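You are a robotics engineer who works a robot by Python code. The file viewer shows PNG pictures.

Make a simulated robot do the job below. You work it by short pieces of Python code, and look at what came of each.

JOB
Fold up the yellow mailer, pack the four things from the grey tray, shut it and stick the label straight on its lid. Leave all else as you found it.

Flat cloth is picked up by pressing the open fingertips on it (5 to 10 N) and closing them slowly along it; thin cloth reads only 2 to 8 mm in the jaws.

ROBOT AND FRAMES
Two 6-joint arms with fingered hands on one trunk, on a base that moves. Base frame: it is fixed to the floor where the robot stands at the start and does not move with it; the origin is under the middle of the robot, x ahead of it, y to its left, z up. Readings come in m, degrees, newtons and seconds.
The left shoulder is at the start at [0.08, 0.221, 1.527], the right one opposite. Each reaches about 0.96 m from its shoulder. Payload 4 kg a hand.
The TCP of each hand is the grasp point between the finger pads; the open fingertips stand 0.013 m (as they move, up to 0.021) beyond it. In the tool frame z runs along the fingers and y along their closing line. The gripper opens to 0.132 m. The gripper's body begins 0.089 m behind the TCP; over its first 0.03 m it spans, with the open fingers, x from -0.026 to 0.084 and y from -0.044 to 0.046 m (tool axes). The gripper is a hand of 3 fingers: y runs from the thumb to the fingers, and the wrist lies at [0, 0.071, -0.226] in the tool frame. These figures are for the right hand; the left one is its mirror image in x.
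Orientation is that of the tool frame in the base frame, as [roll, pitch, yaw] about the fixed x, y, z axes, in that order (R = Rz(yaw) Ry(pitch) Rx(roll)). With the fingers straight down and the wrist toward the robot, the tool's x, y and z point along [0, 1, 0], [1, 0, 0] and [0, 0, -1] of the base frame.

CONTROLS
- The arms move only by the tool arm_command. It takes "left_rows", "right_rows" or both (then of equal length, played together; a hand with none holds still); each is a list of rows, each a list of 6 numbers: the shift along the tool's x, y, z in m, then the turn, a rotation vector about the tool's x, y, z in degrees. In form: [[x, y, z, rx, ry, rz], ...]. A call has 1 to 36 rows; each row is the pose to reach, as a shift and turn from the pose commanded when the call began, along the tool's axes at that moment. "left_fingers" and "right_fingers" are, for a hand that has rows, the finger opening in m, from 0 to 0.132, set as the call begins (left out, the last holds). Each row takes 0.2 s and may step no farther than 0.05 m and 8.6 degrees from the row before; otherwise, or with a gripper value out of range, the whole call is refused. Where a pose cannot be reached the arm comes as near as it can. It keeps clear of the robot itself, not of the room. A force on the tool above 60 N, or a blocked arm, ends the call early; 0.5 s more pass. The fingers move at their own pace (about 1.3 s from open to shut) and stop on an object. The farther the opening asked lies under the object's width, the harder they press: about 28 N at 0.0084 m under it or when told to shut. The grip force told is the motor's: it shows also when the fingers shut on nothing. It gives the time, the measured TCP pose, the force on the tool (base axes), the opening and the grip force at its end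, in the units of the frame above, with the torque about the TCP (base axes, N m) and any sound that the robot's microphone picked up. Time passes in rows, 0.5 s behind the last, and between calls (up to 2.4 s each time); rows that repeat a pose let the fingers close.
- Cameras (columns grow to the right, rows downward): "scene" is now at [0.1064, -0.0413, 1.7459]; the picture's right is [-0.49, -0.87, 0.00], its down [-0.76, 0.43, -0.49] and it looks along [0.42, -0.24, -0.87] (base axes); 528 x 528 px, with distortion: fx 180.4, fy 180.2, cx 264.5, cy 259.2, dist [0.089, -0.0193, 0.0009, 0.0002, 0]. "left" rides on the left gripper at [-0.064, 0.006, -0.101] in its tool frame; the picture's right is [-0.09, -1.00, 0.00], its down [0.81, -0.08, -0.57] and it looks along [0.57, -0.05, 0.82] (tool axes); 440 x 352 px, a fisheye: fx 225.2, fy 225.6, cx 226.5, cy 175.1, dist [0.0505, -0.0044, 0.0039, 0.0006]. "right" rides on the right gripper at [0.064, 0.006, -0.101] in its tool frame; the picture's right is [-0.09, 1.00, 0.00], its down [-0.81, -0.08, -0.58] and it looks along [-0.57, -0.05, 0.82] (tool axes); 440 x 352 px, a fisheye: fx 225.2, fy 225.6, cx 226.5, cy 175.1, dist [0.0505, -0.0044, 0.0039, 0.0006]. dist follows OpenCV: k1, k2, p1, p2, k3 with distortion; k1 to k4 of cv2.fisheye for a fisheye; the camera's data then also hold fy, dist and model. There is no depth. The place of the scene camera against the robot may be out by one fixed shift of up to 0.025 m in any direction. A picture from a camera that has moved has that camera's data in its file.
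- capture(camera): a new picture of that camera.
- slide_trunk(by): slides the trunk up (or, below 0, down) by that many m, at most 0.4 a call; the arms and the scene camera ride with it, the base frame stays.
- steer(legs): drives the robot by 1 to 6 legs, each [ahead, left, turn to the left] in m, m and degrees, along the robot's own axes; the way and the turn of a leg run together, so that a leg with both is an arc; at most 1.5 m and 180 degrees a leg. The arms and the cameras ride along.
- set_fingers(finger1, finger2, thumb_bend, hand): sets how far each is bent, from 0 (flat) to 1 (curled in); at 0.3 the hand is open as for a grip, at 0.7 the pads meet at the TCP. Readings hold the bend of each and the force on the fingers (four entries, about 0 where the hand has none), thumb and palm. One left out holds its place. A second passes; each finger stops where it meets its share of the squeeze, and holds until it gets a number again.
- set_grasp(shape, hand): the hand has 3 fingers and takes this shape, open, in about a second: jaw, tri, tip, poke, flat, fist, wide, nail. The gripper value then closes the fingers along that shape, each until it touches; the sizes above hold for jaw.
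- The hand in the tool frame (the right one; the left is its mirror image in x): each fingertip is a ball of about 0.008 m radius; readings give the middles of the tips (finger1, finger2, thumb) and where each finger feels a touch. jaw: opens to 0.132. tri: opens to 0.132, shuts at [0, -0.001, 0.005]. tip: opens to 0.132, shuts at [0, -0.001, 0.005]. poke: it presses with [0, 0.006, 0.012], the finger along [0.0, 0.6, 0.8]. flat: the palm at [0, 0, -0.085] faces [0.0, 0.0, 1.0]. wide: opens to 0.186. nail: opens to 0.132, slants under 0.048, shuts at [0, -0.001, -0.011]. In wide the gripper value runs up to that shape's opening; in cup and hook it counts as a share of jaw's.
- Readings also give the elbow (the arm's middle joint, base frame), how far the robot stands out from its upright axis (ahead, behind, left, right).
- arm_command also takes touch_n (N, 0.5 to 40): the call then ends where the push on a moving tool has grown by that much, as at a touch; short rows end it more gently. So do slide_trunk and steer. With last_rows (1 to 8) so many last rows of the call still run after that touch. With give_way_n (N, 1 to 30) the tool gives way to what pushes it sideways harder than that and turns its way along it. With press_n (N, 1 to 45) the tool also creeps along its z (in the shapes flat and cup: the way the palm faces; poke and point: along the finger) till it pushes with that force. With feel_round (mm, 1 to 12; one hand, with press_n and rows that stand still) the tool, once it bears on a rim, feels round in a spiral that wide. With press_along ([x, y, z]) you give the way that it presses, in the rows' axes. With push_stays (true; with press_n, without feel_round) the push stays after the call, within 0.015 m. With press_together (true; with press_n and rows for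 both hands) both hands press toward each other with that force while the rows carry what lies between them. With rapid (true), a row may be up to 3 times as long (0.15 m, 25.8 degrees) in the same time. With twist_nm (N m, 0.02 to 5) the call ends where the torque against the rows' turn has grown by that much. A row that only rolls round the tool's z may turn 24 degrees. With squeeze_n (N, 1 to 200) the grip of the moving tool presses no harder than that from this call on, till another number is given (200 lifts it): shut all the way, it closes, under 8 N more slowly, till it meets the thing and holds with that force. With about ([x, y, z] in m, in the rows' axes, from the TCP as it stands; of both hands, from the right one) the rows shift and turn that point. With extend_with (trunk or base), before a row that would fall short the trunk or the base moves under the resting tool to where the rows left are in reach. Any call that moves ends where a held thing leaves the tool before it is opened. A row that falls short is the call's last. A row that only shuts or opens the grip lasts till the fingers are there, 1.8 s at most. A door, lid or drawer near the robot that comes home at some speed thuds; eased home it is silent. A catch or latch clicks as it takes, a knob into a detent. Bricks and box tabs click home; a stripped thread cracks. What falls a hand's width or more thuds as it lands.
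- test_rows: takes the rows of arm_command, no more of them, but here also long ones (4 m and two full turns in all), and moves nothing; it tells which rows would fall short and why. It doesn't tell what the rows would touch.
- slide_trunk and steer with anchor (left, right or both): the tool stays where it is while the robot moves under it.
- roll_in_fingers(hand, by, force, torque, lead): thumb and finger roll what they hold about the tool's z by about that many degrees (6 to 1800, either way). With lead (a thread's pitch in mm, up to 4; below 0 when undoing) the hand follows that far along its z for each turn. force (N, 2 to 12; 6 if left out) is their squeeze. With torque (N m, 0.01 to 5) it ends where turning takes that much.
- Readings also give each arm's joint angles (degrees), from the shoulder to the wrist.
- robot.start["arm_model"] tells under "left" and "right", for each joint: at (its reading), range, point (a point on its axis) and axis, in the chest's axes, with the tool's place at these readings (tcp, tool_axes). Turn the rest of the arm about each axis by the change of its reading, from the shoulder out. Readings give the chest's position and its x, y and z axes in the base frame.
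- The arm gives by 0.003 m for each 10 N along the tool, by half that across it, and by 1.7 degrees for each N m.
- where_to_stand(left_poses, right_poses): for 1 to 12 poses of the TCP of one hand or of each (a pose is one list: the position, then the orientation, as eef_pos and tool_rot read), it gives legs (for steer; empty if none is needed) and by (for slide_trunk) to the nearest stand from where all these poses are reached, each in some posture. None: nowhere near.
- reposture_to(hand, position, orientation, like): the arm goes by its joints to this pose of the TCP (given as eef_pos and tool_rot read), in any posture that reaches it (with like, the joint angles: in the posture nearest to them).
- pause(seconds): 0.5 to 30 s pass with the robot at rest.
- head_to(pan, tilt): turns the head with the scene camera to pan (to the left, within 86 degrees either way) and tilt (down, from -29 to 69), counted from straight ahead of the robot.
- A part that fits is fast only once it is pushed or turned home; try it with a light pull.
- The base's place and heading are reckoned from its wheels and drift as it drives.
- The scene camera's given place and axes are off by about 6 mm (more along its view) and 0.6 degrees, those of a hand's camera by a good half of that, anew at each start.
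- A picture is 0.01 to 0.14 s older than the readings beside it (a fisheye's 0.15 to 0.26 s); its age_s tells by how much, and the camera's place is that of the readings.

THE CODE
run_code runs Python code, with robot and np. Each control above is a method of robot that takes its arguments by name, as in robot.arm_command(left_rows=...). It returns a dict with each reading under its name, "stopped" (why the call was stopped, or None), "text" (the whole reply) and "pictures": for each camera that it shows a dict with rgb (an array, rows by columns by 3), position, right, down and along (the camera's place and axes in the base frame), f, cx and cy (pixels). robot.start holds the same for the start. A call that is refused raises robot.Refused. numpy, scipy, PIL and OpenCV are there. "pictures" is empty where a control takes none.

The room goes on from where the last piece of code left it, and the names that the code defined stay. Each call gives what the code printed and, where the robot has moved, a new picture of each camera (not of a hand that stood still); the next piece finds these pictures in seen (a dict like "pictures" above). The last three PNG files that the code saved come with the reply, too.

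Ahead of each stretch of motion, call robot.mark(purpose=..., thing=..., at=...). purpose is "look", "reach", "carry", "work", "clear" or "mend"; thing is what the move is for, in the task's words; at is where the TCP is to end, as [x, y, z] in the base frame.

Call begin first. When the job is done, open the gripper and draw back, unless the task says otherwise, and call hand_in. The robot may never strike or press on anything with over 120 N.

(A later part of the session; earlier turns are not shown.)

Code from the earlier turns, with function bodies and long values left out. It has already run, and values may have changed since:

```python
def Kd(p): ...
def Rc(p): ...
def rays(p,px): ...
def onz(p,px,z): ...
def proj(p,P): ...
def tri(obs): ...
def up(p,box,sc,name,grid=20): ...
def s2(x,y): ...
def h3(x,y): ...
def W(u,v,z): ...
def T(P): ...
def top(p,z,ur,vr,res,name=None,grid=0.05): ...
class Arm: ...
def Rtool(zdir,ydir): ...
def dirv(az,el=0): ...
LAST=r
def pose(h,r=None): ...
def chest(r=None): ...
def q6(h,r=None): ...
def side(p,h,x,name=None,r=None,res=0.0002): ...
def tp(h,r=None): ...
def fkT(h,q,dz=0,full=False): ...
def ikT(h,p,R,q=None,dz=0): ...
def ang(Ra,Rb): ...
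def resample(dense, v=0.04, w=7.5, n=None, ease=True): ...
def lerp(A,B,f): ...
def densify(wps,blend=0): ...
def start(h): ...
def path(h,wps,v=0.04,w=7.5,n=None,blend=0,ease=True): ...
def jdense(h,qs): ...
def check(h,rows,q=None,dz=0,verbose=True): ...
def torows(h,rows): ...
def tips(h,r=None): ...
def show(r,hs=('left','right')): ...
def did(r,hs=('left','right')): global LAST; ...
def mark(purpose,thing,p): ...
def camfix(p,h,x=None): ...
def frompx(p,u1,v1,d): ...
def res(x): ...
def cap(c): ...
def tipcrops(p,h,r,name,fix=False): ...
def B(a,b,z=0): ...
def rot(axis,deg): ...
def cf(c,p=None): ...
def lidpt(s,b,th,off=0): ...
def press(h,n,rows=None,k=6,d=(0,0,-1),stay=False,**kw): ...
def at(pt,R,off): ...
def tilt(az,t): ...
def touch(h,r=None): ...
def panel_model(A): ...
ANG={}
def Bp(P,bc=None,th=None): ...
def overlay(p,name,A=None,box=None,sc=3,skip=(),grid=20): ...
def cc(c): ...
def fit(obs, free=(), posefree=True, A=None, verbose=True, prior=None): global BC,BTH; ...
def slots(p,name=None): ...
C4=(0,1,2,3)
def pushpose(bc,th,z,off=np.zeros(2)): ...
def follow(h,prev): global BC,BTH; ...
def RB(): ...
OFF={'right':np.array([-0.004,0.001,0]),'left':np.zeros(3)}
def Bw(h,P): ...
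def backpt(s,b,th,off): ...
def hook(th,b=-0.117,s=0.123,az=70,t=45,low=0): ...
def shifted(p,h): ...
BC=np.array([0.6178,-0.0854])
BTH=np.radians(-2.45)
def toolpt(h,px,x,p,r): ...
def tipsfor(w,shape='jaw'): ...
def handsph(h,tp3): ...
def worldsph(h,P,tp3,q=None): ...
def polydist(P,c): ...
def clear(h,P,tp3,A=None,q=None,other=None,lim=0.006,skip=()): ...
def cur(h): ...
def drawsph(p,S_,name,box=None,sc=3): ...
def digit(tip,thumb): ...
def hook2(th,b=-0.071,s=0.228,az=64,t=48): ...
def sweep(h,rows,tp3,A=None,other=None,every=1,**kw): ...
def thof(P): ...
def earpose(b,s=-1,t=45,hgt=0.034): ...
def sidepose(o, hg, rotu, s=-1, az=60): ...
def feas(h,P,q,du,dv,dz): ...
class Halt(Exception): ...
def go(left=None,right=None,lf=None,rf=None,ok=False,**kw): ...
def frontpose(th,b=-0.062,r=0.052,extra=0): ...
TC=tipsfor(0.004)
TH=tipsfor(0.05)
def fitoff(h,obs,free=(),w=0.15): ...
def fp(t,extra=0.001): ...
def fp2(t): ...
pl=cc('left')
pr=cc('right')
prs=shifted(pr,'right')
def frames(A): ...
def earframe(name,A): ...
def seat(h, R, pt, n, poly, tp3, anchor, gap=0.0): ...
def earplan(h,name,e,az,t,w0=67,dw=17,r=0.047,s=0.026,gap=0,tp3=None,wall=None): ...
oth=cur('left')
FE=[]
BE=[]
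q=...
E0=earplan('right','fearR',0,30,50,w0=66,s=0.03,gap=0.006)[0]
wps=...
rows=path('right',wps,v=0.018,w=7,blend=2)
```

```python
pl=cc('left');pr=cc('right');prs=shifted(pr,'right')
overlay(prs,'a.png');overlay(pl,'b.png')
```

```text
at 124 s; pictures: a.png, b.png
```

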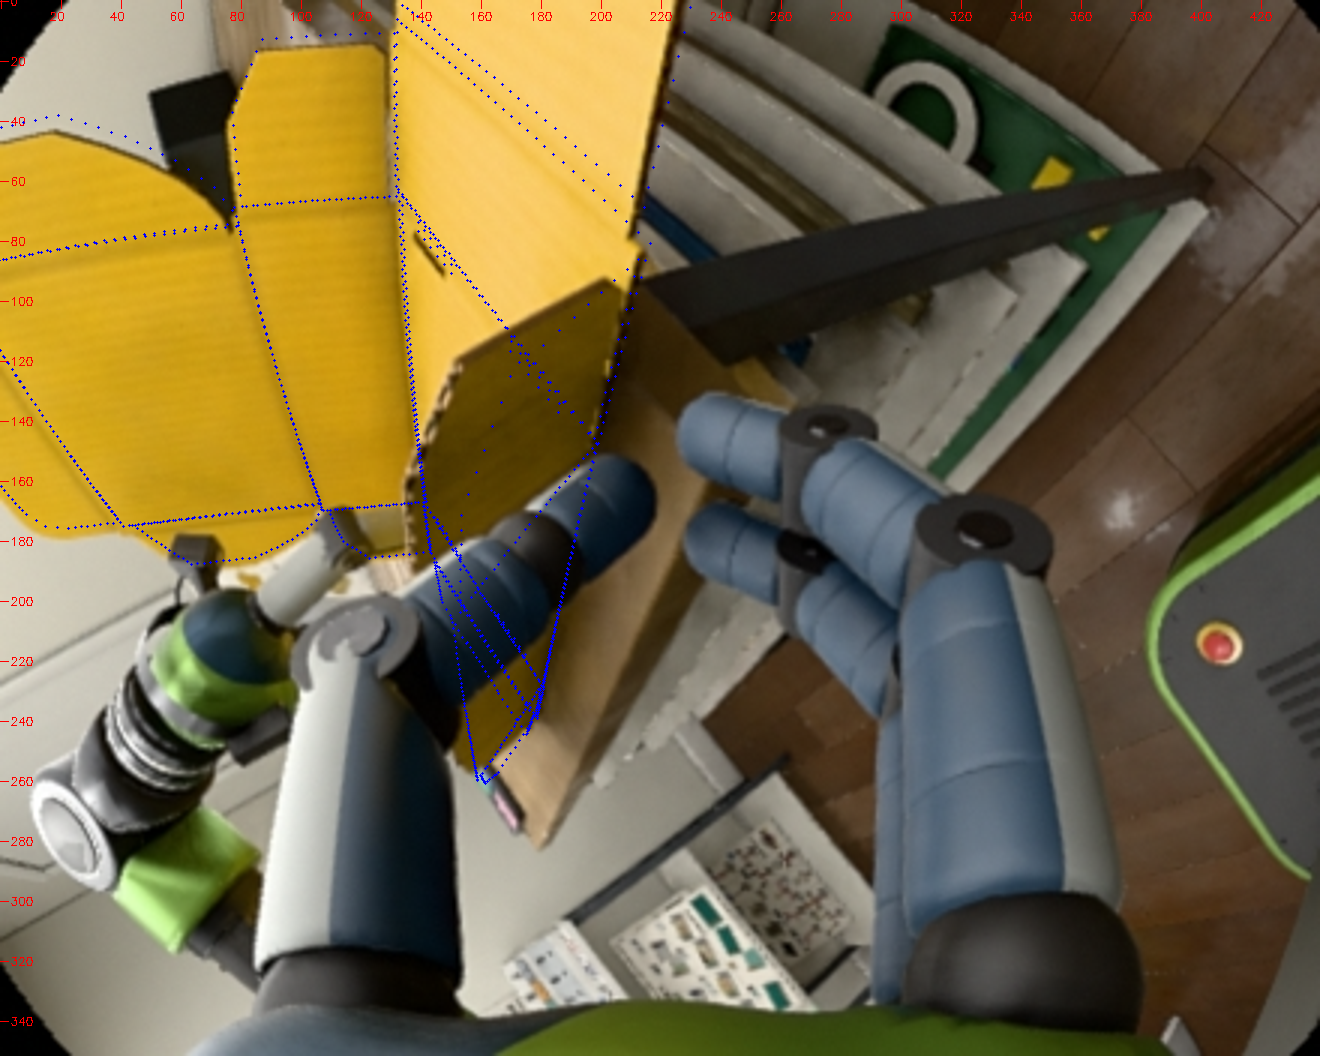

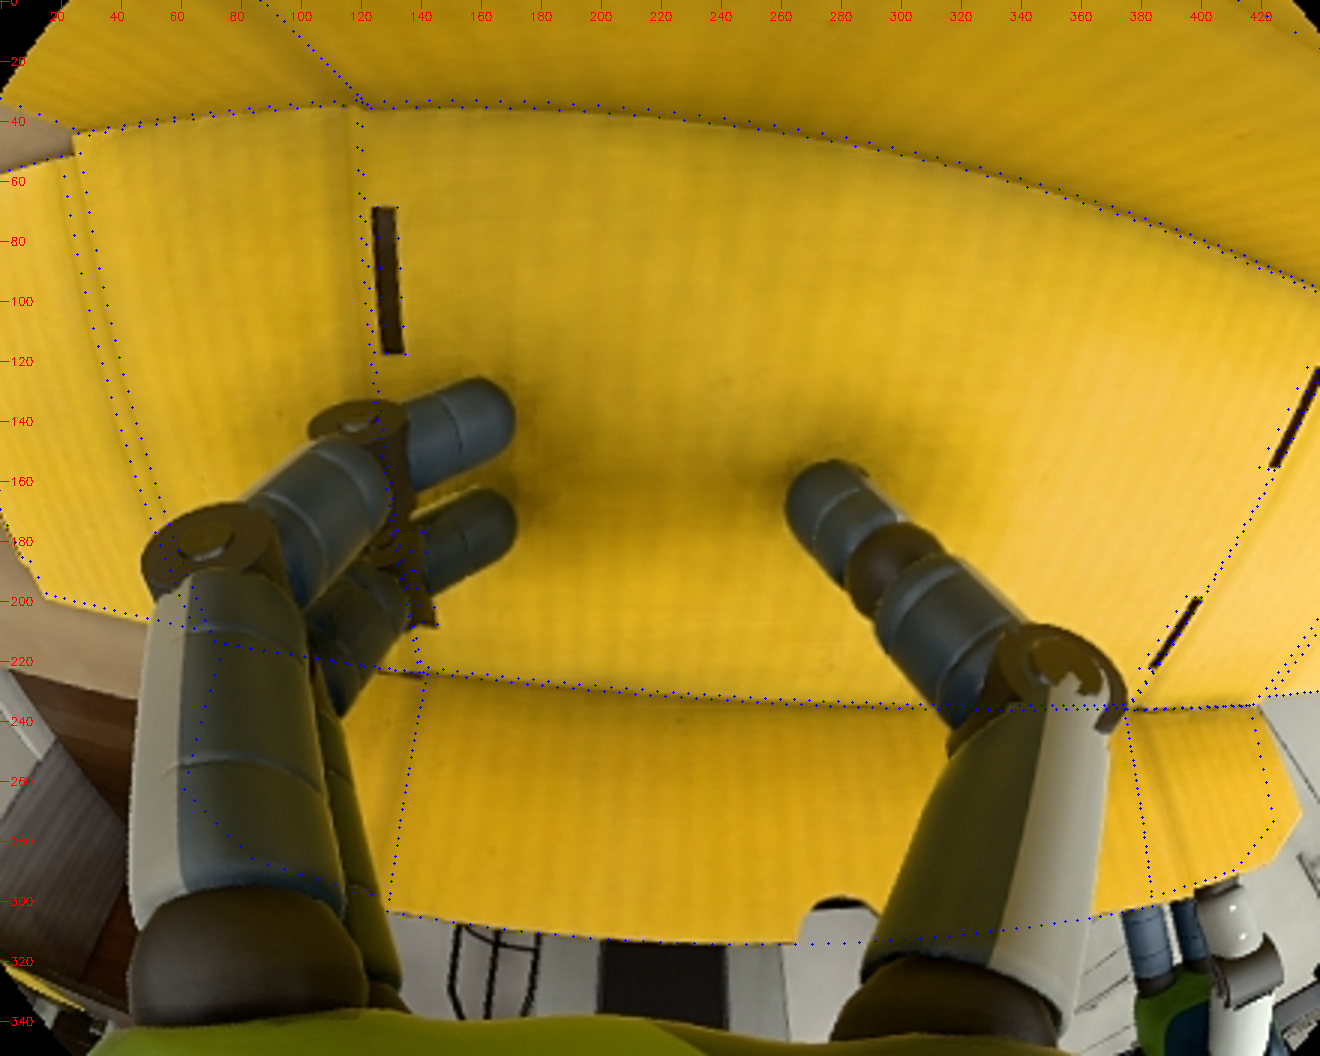

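```python
fitoff('right',[(pr,'fearR',2,h3(456,358)),(pr,'fearR',3,h3(412,455)),(pr,'bearR',2,h3(256,56)),(pr,'bearR',3,h3(227,123)),(pr,'slotR1',C4,h3(429,252)),(pr,'outR',2,h3(646,243)),(pr,'wingR',5,h3(54,131))],free=('front','back'))
fit([(pl,'fearR',2,h3(1301,813)),(pl,'fearR',3,h3(1270,862)),(pl,'front',3,h3(390,912))],free=('front',),posefree=False)
```

```text
right OFF [ 0.003   0.0026 -0.0015] {'back': 70.2, 'lid': 1, 'wingR': 0, 'flap': 0, 'front': 80.7, 'fearR': 0} res [ 1.  -4.5 -2.1  4.4  1.8 -2.1  1.3  0.2  1.  -0.5 -1.7  2.  -0.1  0.8]
BC [ 0.6184 -0.0742] th -1.38 {'back': 70.2, 'lid': 1, 'wingR': 0, 'flap': 0, 'front': 77.7, 'fearR': 0} res [-2.7 -0.1 -3.2 -0.4 -6.1 -2.4]
at 124 s; pictures: none, as the robot has not moved
```

```python
OFF['right']=np.array([0.002,0.002,-0.001]); ANG.update(front=79,back=69)
def fe(e,gap=0,w0=79):
    wall=min(w0+16*np.cos(np.radians(e))*min(1,e/15),91)
    return earplan('right','fearR',e,np.interp(e,[0,60,135],[30,55,80]),50,wall=wall,gap=gap,s=0.025,r=0.048)
L=[fe(e) for e in range(0,131,10)]
rows=path('right',[l[0] for l in L],v=0.010,w=5,blend=1)
q=q6('right')
for P,A,who in L[::2]:
    q,_=ikT('right',*P,q); print(A['fearR'],who,clear('right',P,TC,A,q,cur('left'),lim=0.004,skip=('fearR',)),end='; ')
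mark('work','front right ear of the yellow mailer',rows[-1][0])
r=go(right=rows); print(touch('right'))
```

```text
0 thm {}; 20 tht {}; 40 tht {}; 60 tht {}; 80 tht {}; 100 tht {}; 120 f2t {}; t 127.7 stopped: None
  > right joints allow a turn about the tool's z of: [60.0, -40.0]
  right p [ 0.5865 -0.1607  0.8473] z [ 0.18  0.75 -0.64] y [-0.15 -0.62 -0.77] F [ 0.3 -0.8 -0.4] w 0.0038 ff [0.0, 0.9, 0.0, 0.1, 0.0, 0.0] q [ 10.   4.  92.  90. -88.  96.]
     tips [[0.5971, -0.1662, 0.8352], [0.5743, -0.1608, 0.8368], [0.5887, -0.1502, 0.8531]]
[None, ([0.5725, -0.1517, 0.8308], [-0.0157, 0.0091, 0.0148]), None]
at 128 s; pictures: scene, right
```

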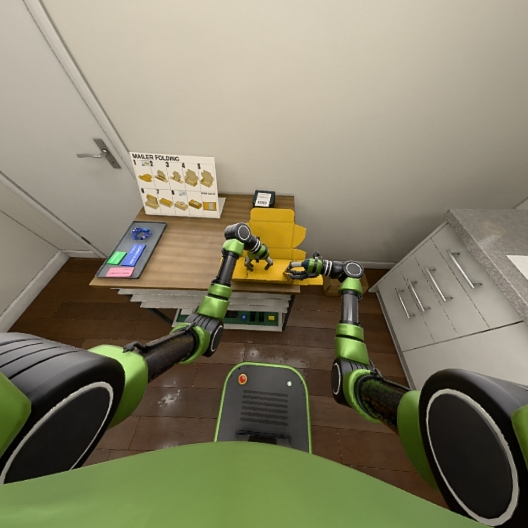

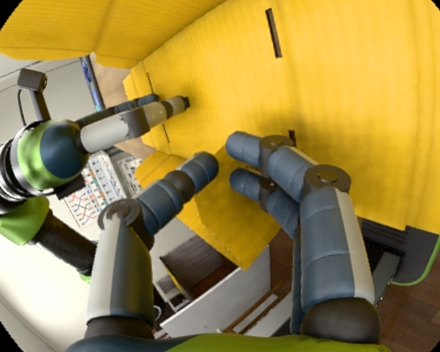

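```python
pl=cc('left');pr=cc('right');prs=shifted(pr,'right')
ANG.update(fearR=130,front=69)
overlay(prs,'a.png');overlay(pl,'b.png',box=(240,120,440,352),sc=5)
```

```text
at 128 s; pictures: a.png, b.png
```

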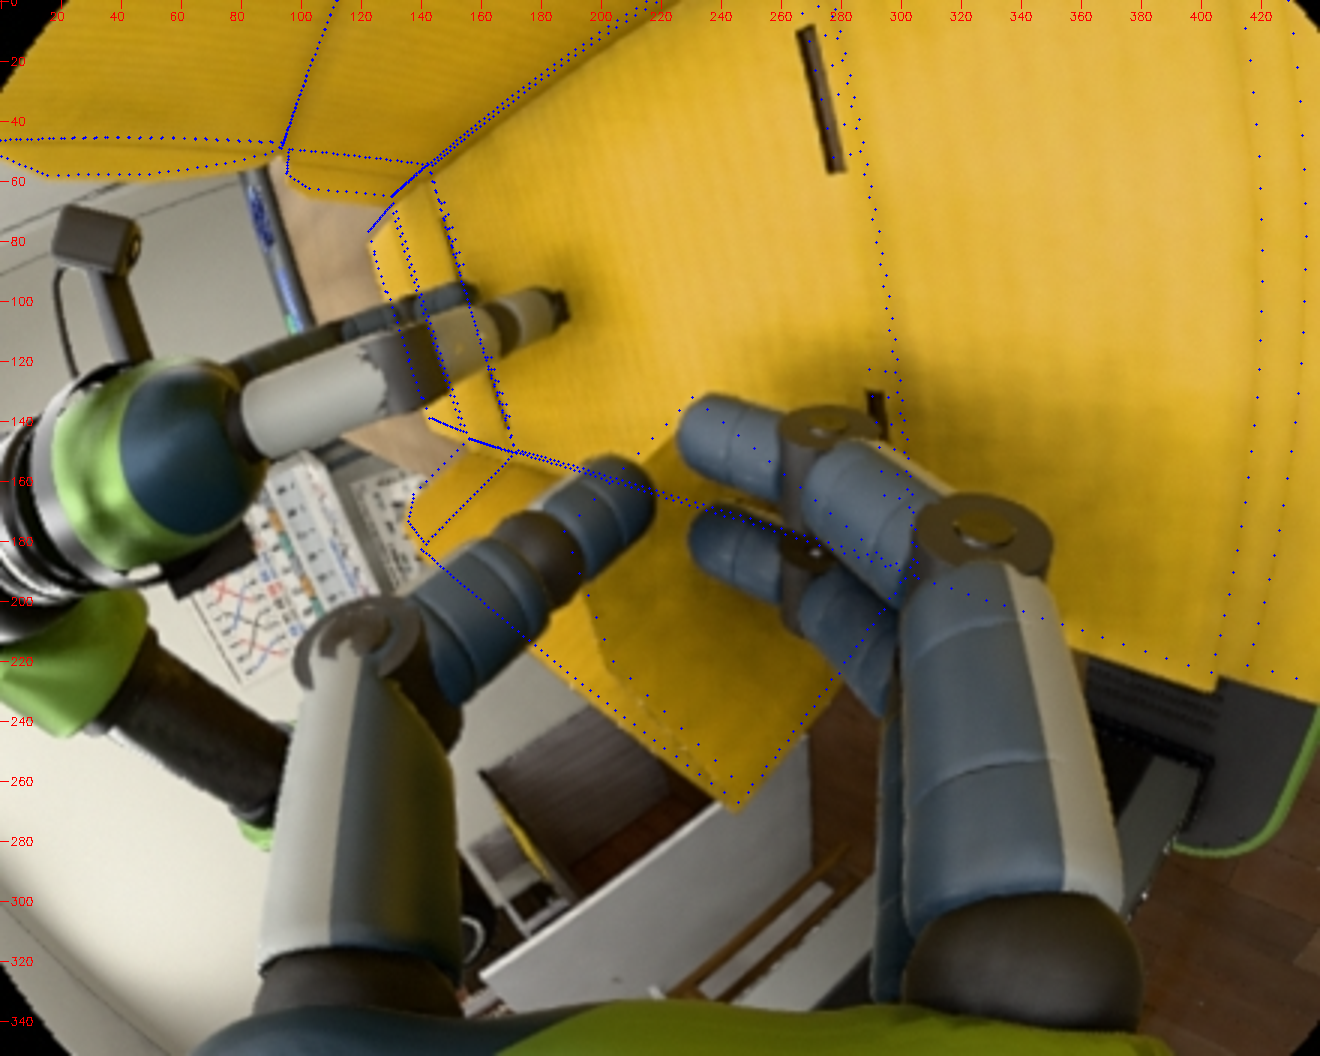

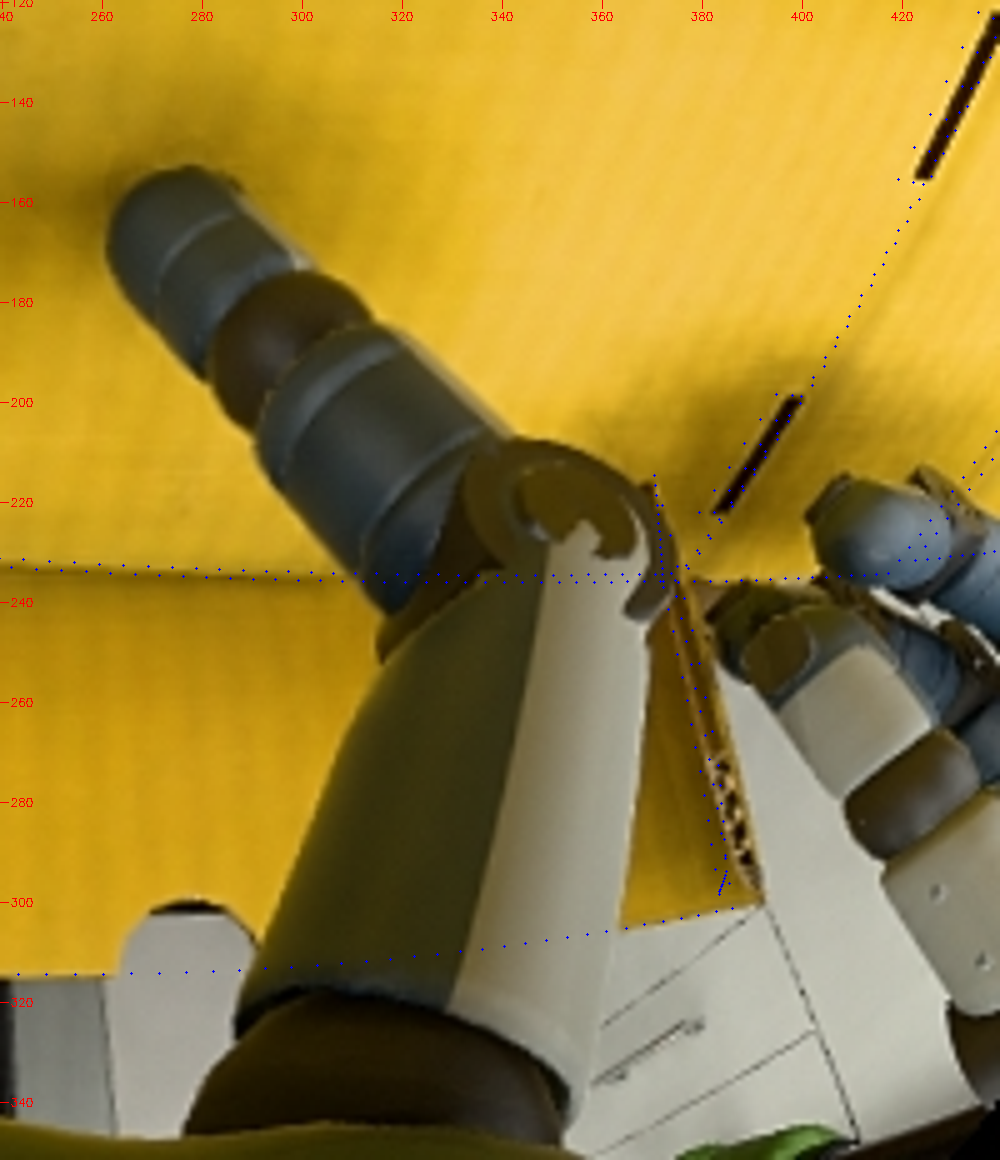

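```python
p,R=start('right'); d=np.array([-0.35,0.93,0.0])
r=go(right=[(p+d*s,R) for s in (0.002,0.004,0.006)]); print(touch('right'))
r=did(robot.pause(seconds=3),None); print(r['clock'],r['right_mean force'],r['right_finger forces'])
pl=cc('left');pr=cc('right');prs=shifted(pr,'right')
ANG.update(fearR=137,front=67)
overlay(prs,'a.png');overlay(pl,'b.png',box=(240,120,440,352),sc=5)
```

```text
t 128.6 stopped: None
  > right joints allow a turn about the tool's z of: [60.0, -40.0]
  right p [ 0.5849 -0.1557  0.8479] z [ 0.18  0.75 -0.64] y [-0.15 -0.62 -0.77] F [ 0.5 -1.   0.1] w 0.0034 ff [0.0, 0.8, 0.0, 0.0, 0.1, 0.0] q [  9.   4.  92.  90. -87.  96.]
     tips [[0.5956, -0.1613, 0.8358], [0.5727, -0.1558, 0.8374], [0.5871, -0.1453, 0.8537]]
[None, ([0.5709, -0.146, 0.8316], [-0.0159, 0.0085, 0.0152]), None]
131.6 [0.25, -0.68, 0.09] [0.1, 0.6, 0.0, 0.0, 0.0, 0.1]
at 132 s; pictures: scene, right, a.png, b.png
```

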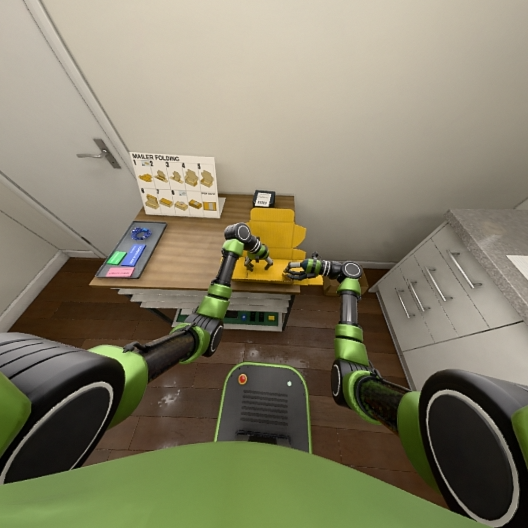

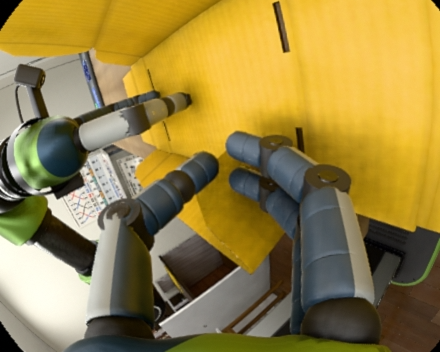

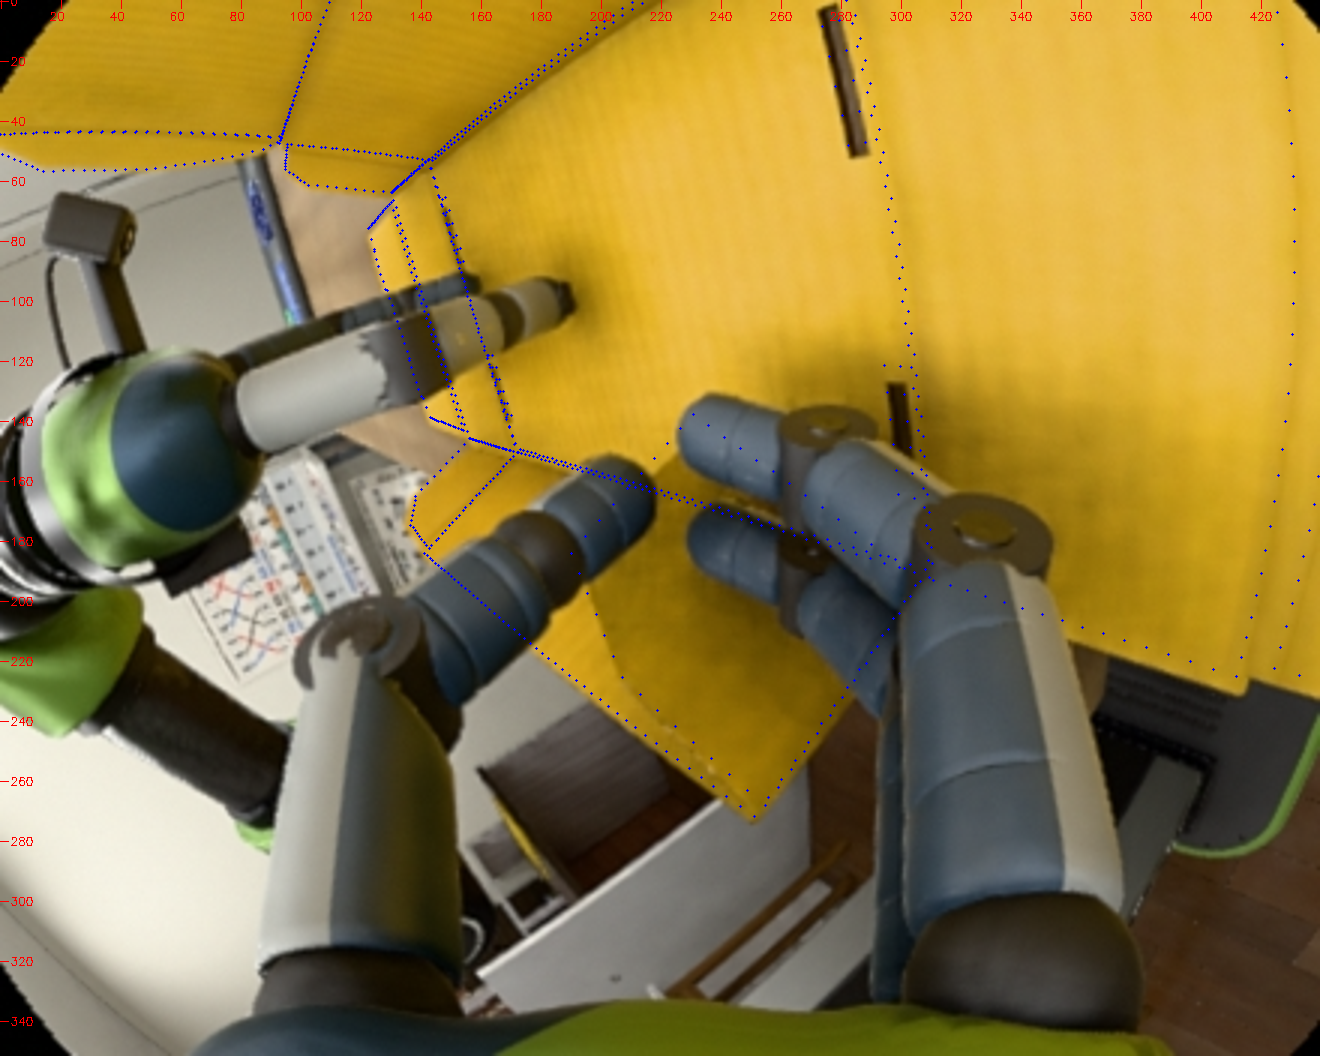

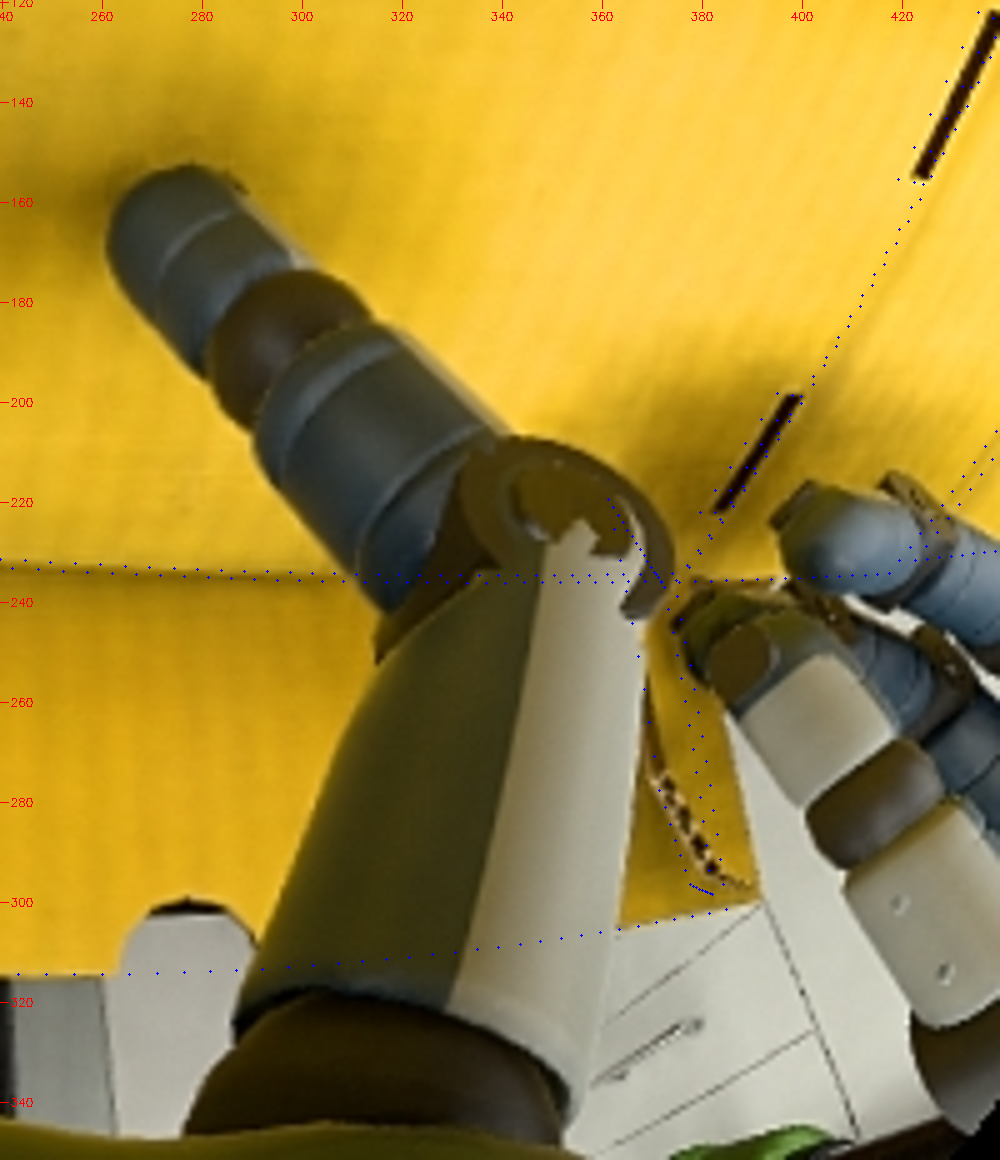

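```python
p,R=start('right'); d=np.array([-0.6,0.8,0.0])
r=go(right=[(p+d*s,R) for s in (0.0025,0.005)]); print(touch('right'))
r=did(robot.pause(seconds=5),None); print(r['clock'],r['right_mean force'],r['right_finger forces'])
pr=cc('right'); ANG.update(fearR=146,front=66); overlay(shifted(pr,'right'),'a.png',box=(160,100,340,300),sc=5)
p,R=start('right')
Pc=earplan('right','fearR',75,68,52,wall=79,gap=0.008,s=0.025,r=0.05)[0]
rows=path('right',[(p+[0.012,-0.012,0],R),(p+[0.018,-0.035,-0.004],R),(Pc[0]+[0.012,-0.02,0],RB()@tilt(76,56))],v=0.02,blend=3)
mark('clear','front right ear of the yellow mailer',rows[-1][0])
r=go(right=rows)
```

```text
t 132.7 stopped: None
  > right joints allow a turn about the tool's z of: [60.0, -40.0]
  right p [ 0.5815 -0.1512  0.8484] z [ 0.18  0.75 -0.64] y [-0.15 -0.62 -0.77] F [ 1.  -1.2  1.3] w 0.0031 ff [0.1, 0.5, 0.0, 0.1, 0.0, 0.0] q [  8.   3.  93.  90. -87.  96.]
     tips [[0.5921, -0.1567, 0.8363], [0.5694, -0.1506, 0.8366], [0.5837, -0.1407, 0.8542]]
[None, ([0.5672, -0.1427, 0.8311], [-0.0159, 0.0101, 0.0149]), None]
137.7 [0.14, -0.42, 0.16] [0.0, 0.6, 0.0, 0.0, 0.0, 0.0]
t 139.6 stopped: None
  > right joints allow a turn about the tool's z of: [70.0, -30.0]
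  right p [ 0.5965 -0.2344  0.84  ] z [ 0.22  0.8  -0.56] y [-0.15 -0.54 -0.83] F [ 0.1 -0.2 -0.6] w 0.0031 ff [0.0, 0.0, 0.1, 0.0, 0.0, 0.1] q [ 20.   8.  82.  96. -96.  91.]
     tips [[0.6073, -0.2392, 0.8276], [0.585, -0.2328, 0.8289], [0.5989, -0.2246, 0.8468]]
at 140 s; pictures: scene, right, a.png
```

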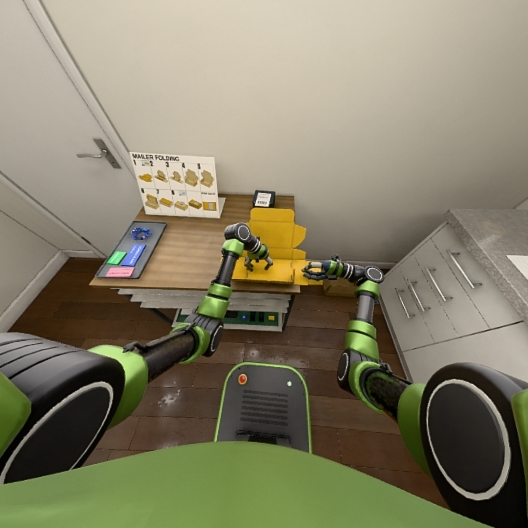

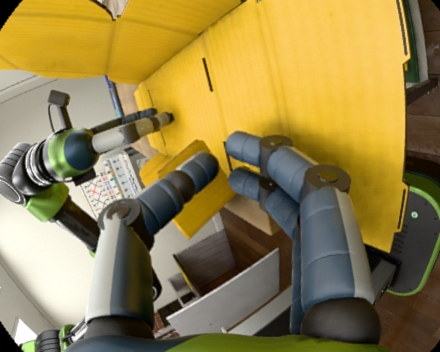

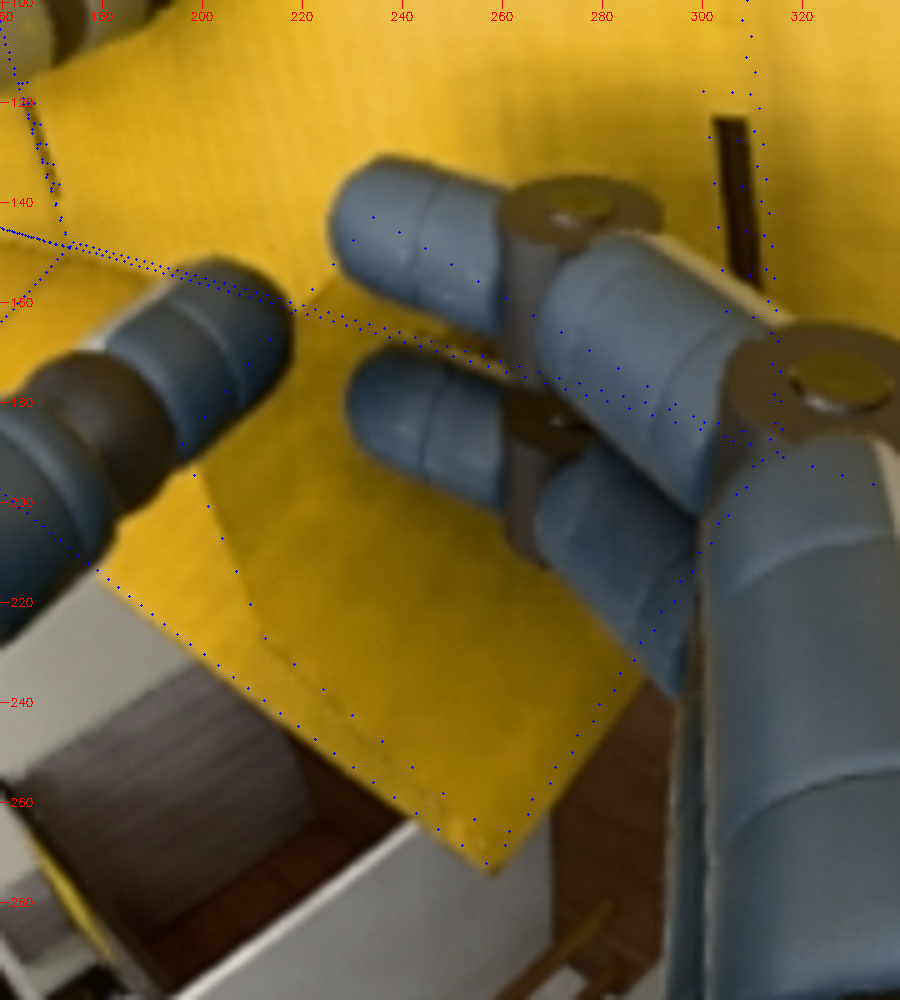

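```python
pl=cc('left');pr=cc('right');prs=shifted(pr,'right')
ANG.update(fearR=88,front=79)
overlay(prs,'a.png');overlay(pl,'b.png',box=(240,120,440,352),sc=5)
```

```text
at 140 s; pictures: a.png, b.png
```

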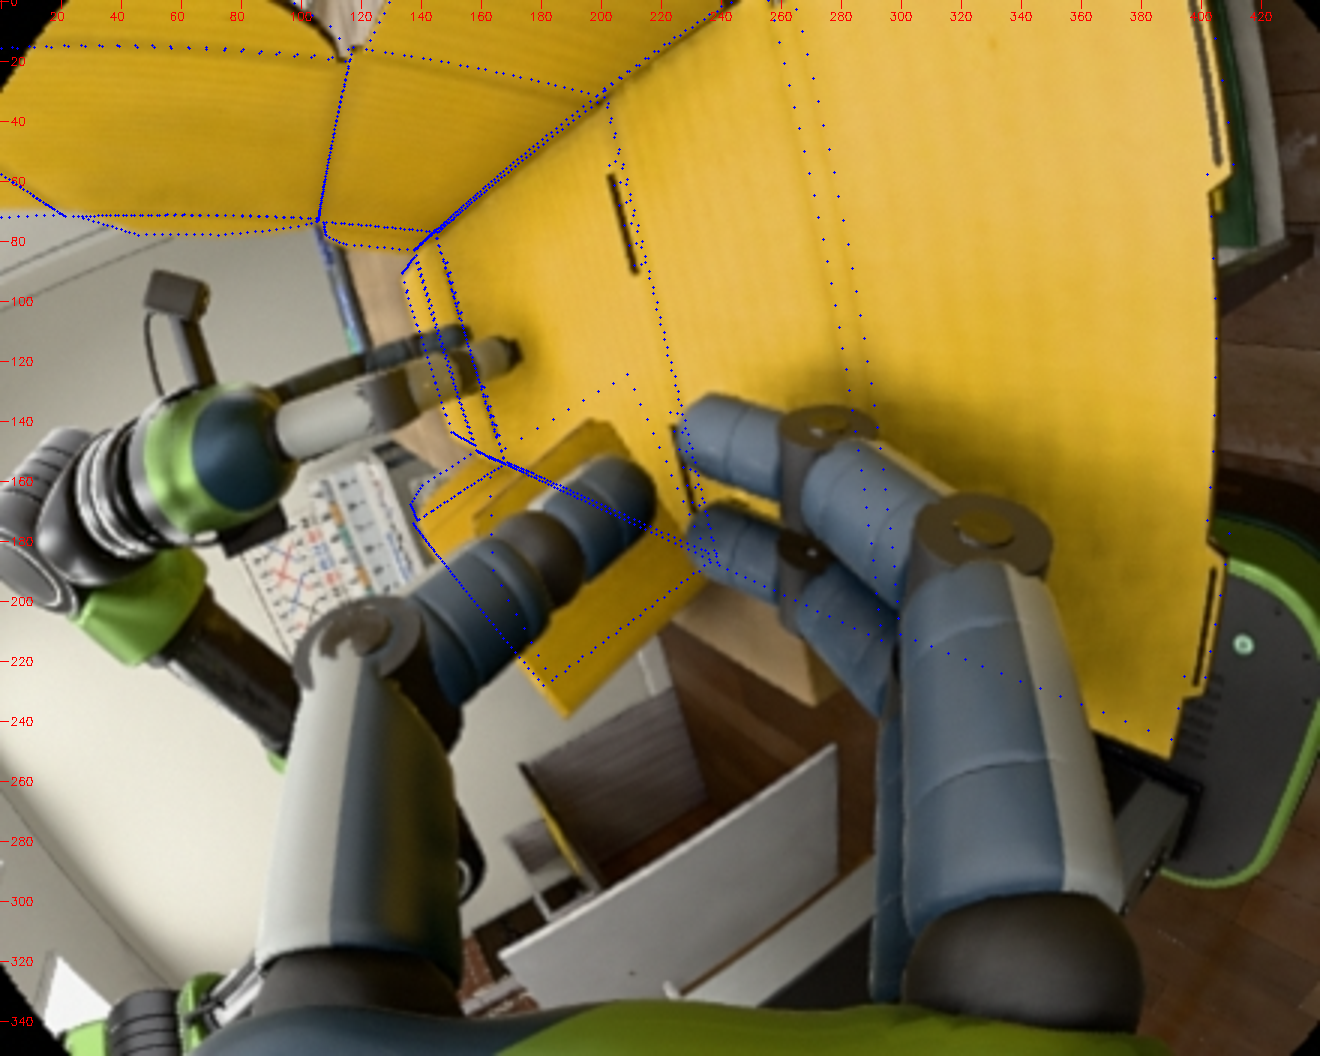

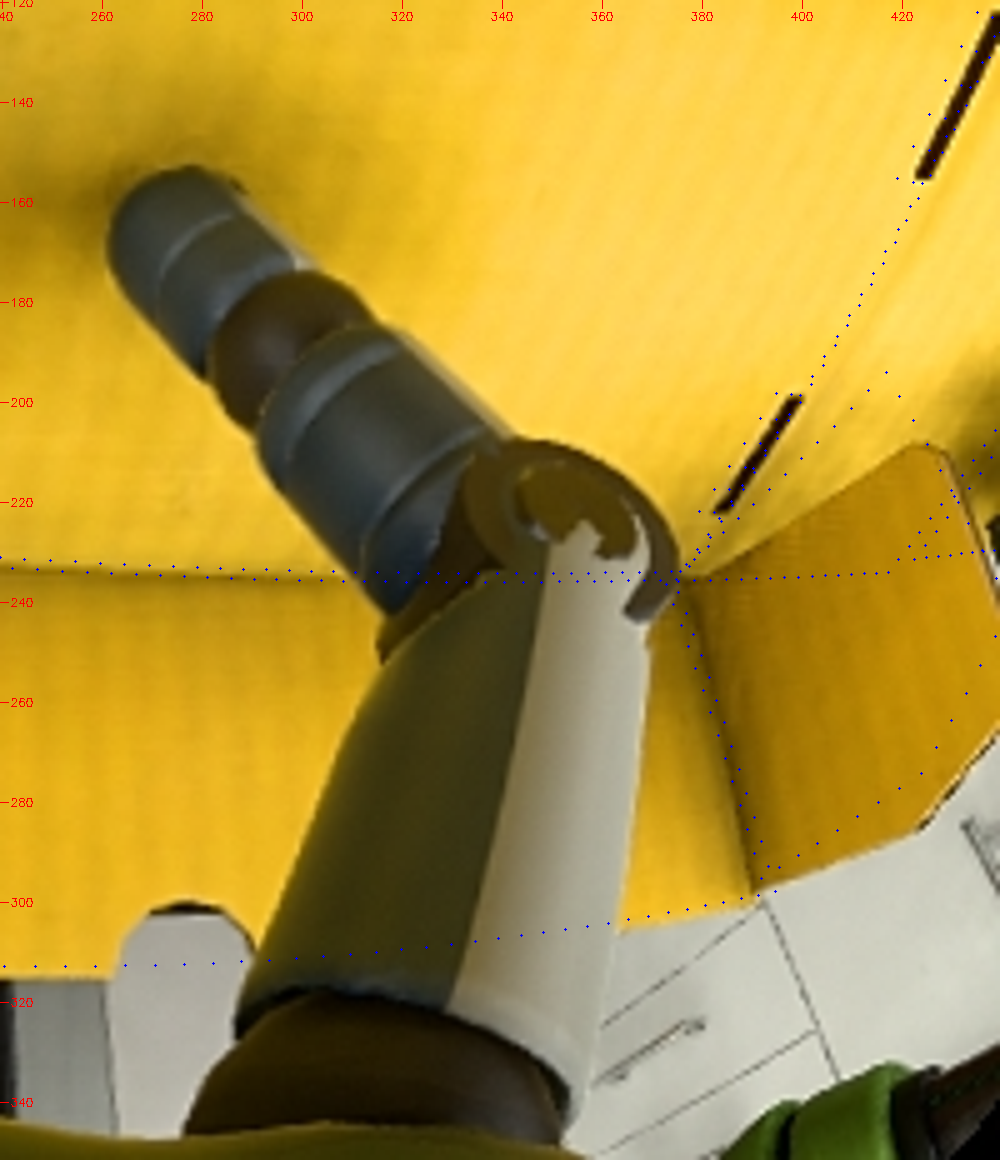

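```python
def z5(x,y,box=(240,120)): return (box[0]+x/5-.5,box[1]+y/5-.5)
fitoff('right',[(pr,'fearR',1,h3(597,418)),(pr,'fearR',4,h3(567,716)),(pr,'slotR1',C4,h3(623,223)),(pr,'back',2,h3(350,55)),(pr,'inR',10,h3(1171,758)),(pr,'base',1,h3(606,103))],free=('front','back','fearR'))
fit([(pl,'fearR',1,z5(935,435)),(pl,'fearR',3,z5(920,830)),(pl,'fearR',4,z5(755,893))],free=('front','fearR'),posefree=False)
```

```text
right OFF [-0.0008  0.0011  0.0007] {'back': 68.3, 'lid': 1, 'wingR': 0, 'flap': 0, 'front': 68.5, 'fearR': 85.2} res [ 0.4 -1.2  2.   0.1  0.3  0.6 -0.1 -0.  -0.5  0.5 -1.5 -0.5]
BC [ 0.6184 -0.0742] th -1.38 {'back': 68.3, 'lid': 1, 'wingR': 0, 'flap': 0, 'front': 71.1, 'fearR': 79.0} res [ 1.1 -2.  -1.1 -2.2 -4.8 -0.6]
at 140 s; pictures: none, as the robot has not moved
```

```python
ANG.update(front=70,fearR=84,back=68); OFF['right']=np.array([0.0,0.001,0.0])
def be(e,gap=0,w0=68):
    wall=min(w0+14*np.cos(np.radians(e))*min(1,e/15),78)
    return earplan('right','bearR',e,np.interp(e,[0,60,150],[74,78,84]),np.interp(e,[0,40,150],[54,56,52]),wall=wall,gap=gap,s=np.interp(e,[0,30],[0.031,0.025]),r=0.048)
E0=be(0,gap=0.006)[0]; p,R=start('right')
Ea=(B(0.06,-0.195,0.036),E0[1]); Eb=(E0[0]+[0.002,-0.036,0.004],E0[1])
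rows=path('right',[Ea,Eb,E0],v=0.025,blend=3)
Q=sweep('right',rows,TC,lim=0.004); q=Q[-1]
L=[be(e) for e in range(0,151,10)]
for P,A,who in L:
    q,er=ikT('right',*P,q); print(A['bearR'],who,round(er,4),clear('right',P,TC,A,q,cur('left'),lim=0.004,skip=('bearR',)),end='; ')
```

```text
right rows 8 err 0.0000 margin 19 jump 9 q end [ 15.  28.  52.  94. -90.  80.]
0 f2m 0.0 {}; 10 f2m 0.0 {}; 20 f2m 0.0 {}; 30 f2t 0.0 {}; 40 f2t 0.0 {}; 50 thm 0.0 {}; 60 thm 0.0 {}; 70 tht 0.0 {}; 80 tht 0.0 {}; 90 tht 0.0 {}; 100 tht 0.0 {}; 110 tht 0.0 {}; 120 tht 0.0 {}; 130 f1t 0.0 {}; 140 f1t 0.0 {}; 150 f1t 0.0 {};
at 140 s; pictures: none, as the robot has not moved
```

```python
ps=cc('scene'); pl=cc('left'); pr=cc('right')
print(tp('left'),tp('right'))
print(ANG, BC, BTH)
from PIL import Image
Image.fromarray(ps['rgb']).resize((1056,1056),Image.LANCZOS).save('s.png')
Image.fromarray(pl['rgb']).resize((1320,1056),Image.LANCZOS).save('l.png')
Image.fromarray(pr['rgb']).resize((1320,1056),Image.LANCZOS).save('r.png')
```

```text
(array([ 0.6231, -0.0238,  0.8171]), array([[-0.9999,  0.0105,  0.007 ],
       [ 0.0105,  0.9999,  0.0017],
       [-0.007 ,  0.0017, -1.    ]])) (array([ 0.5965, -0.2344,  0.84  ]), array([[ 0.9646, -0.1483,  0.2182],
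       [-0.2639, -0.5422,  0.7978],
       [ 0.    , -0.8271, -0.5621]]))
{'back': 68, 'lid': 1, 'wingR': 0, 'flap': 0, 'front': 70, 'fearR': 84} [ 0.6184 -0.0742] -0.024147561794470227
at 140 s; pictures: s.png, l.png, r.png
```

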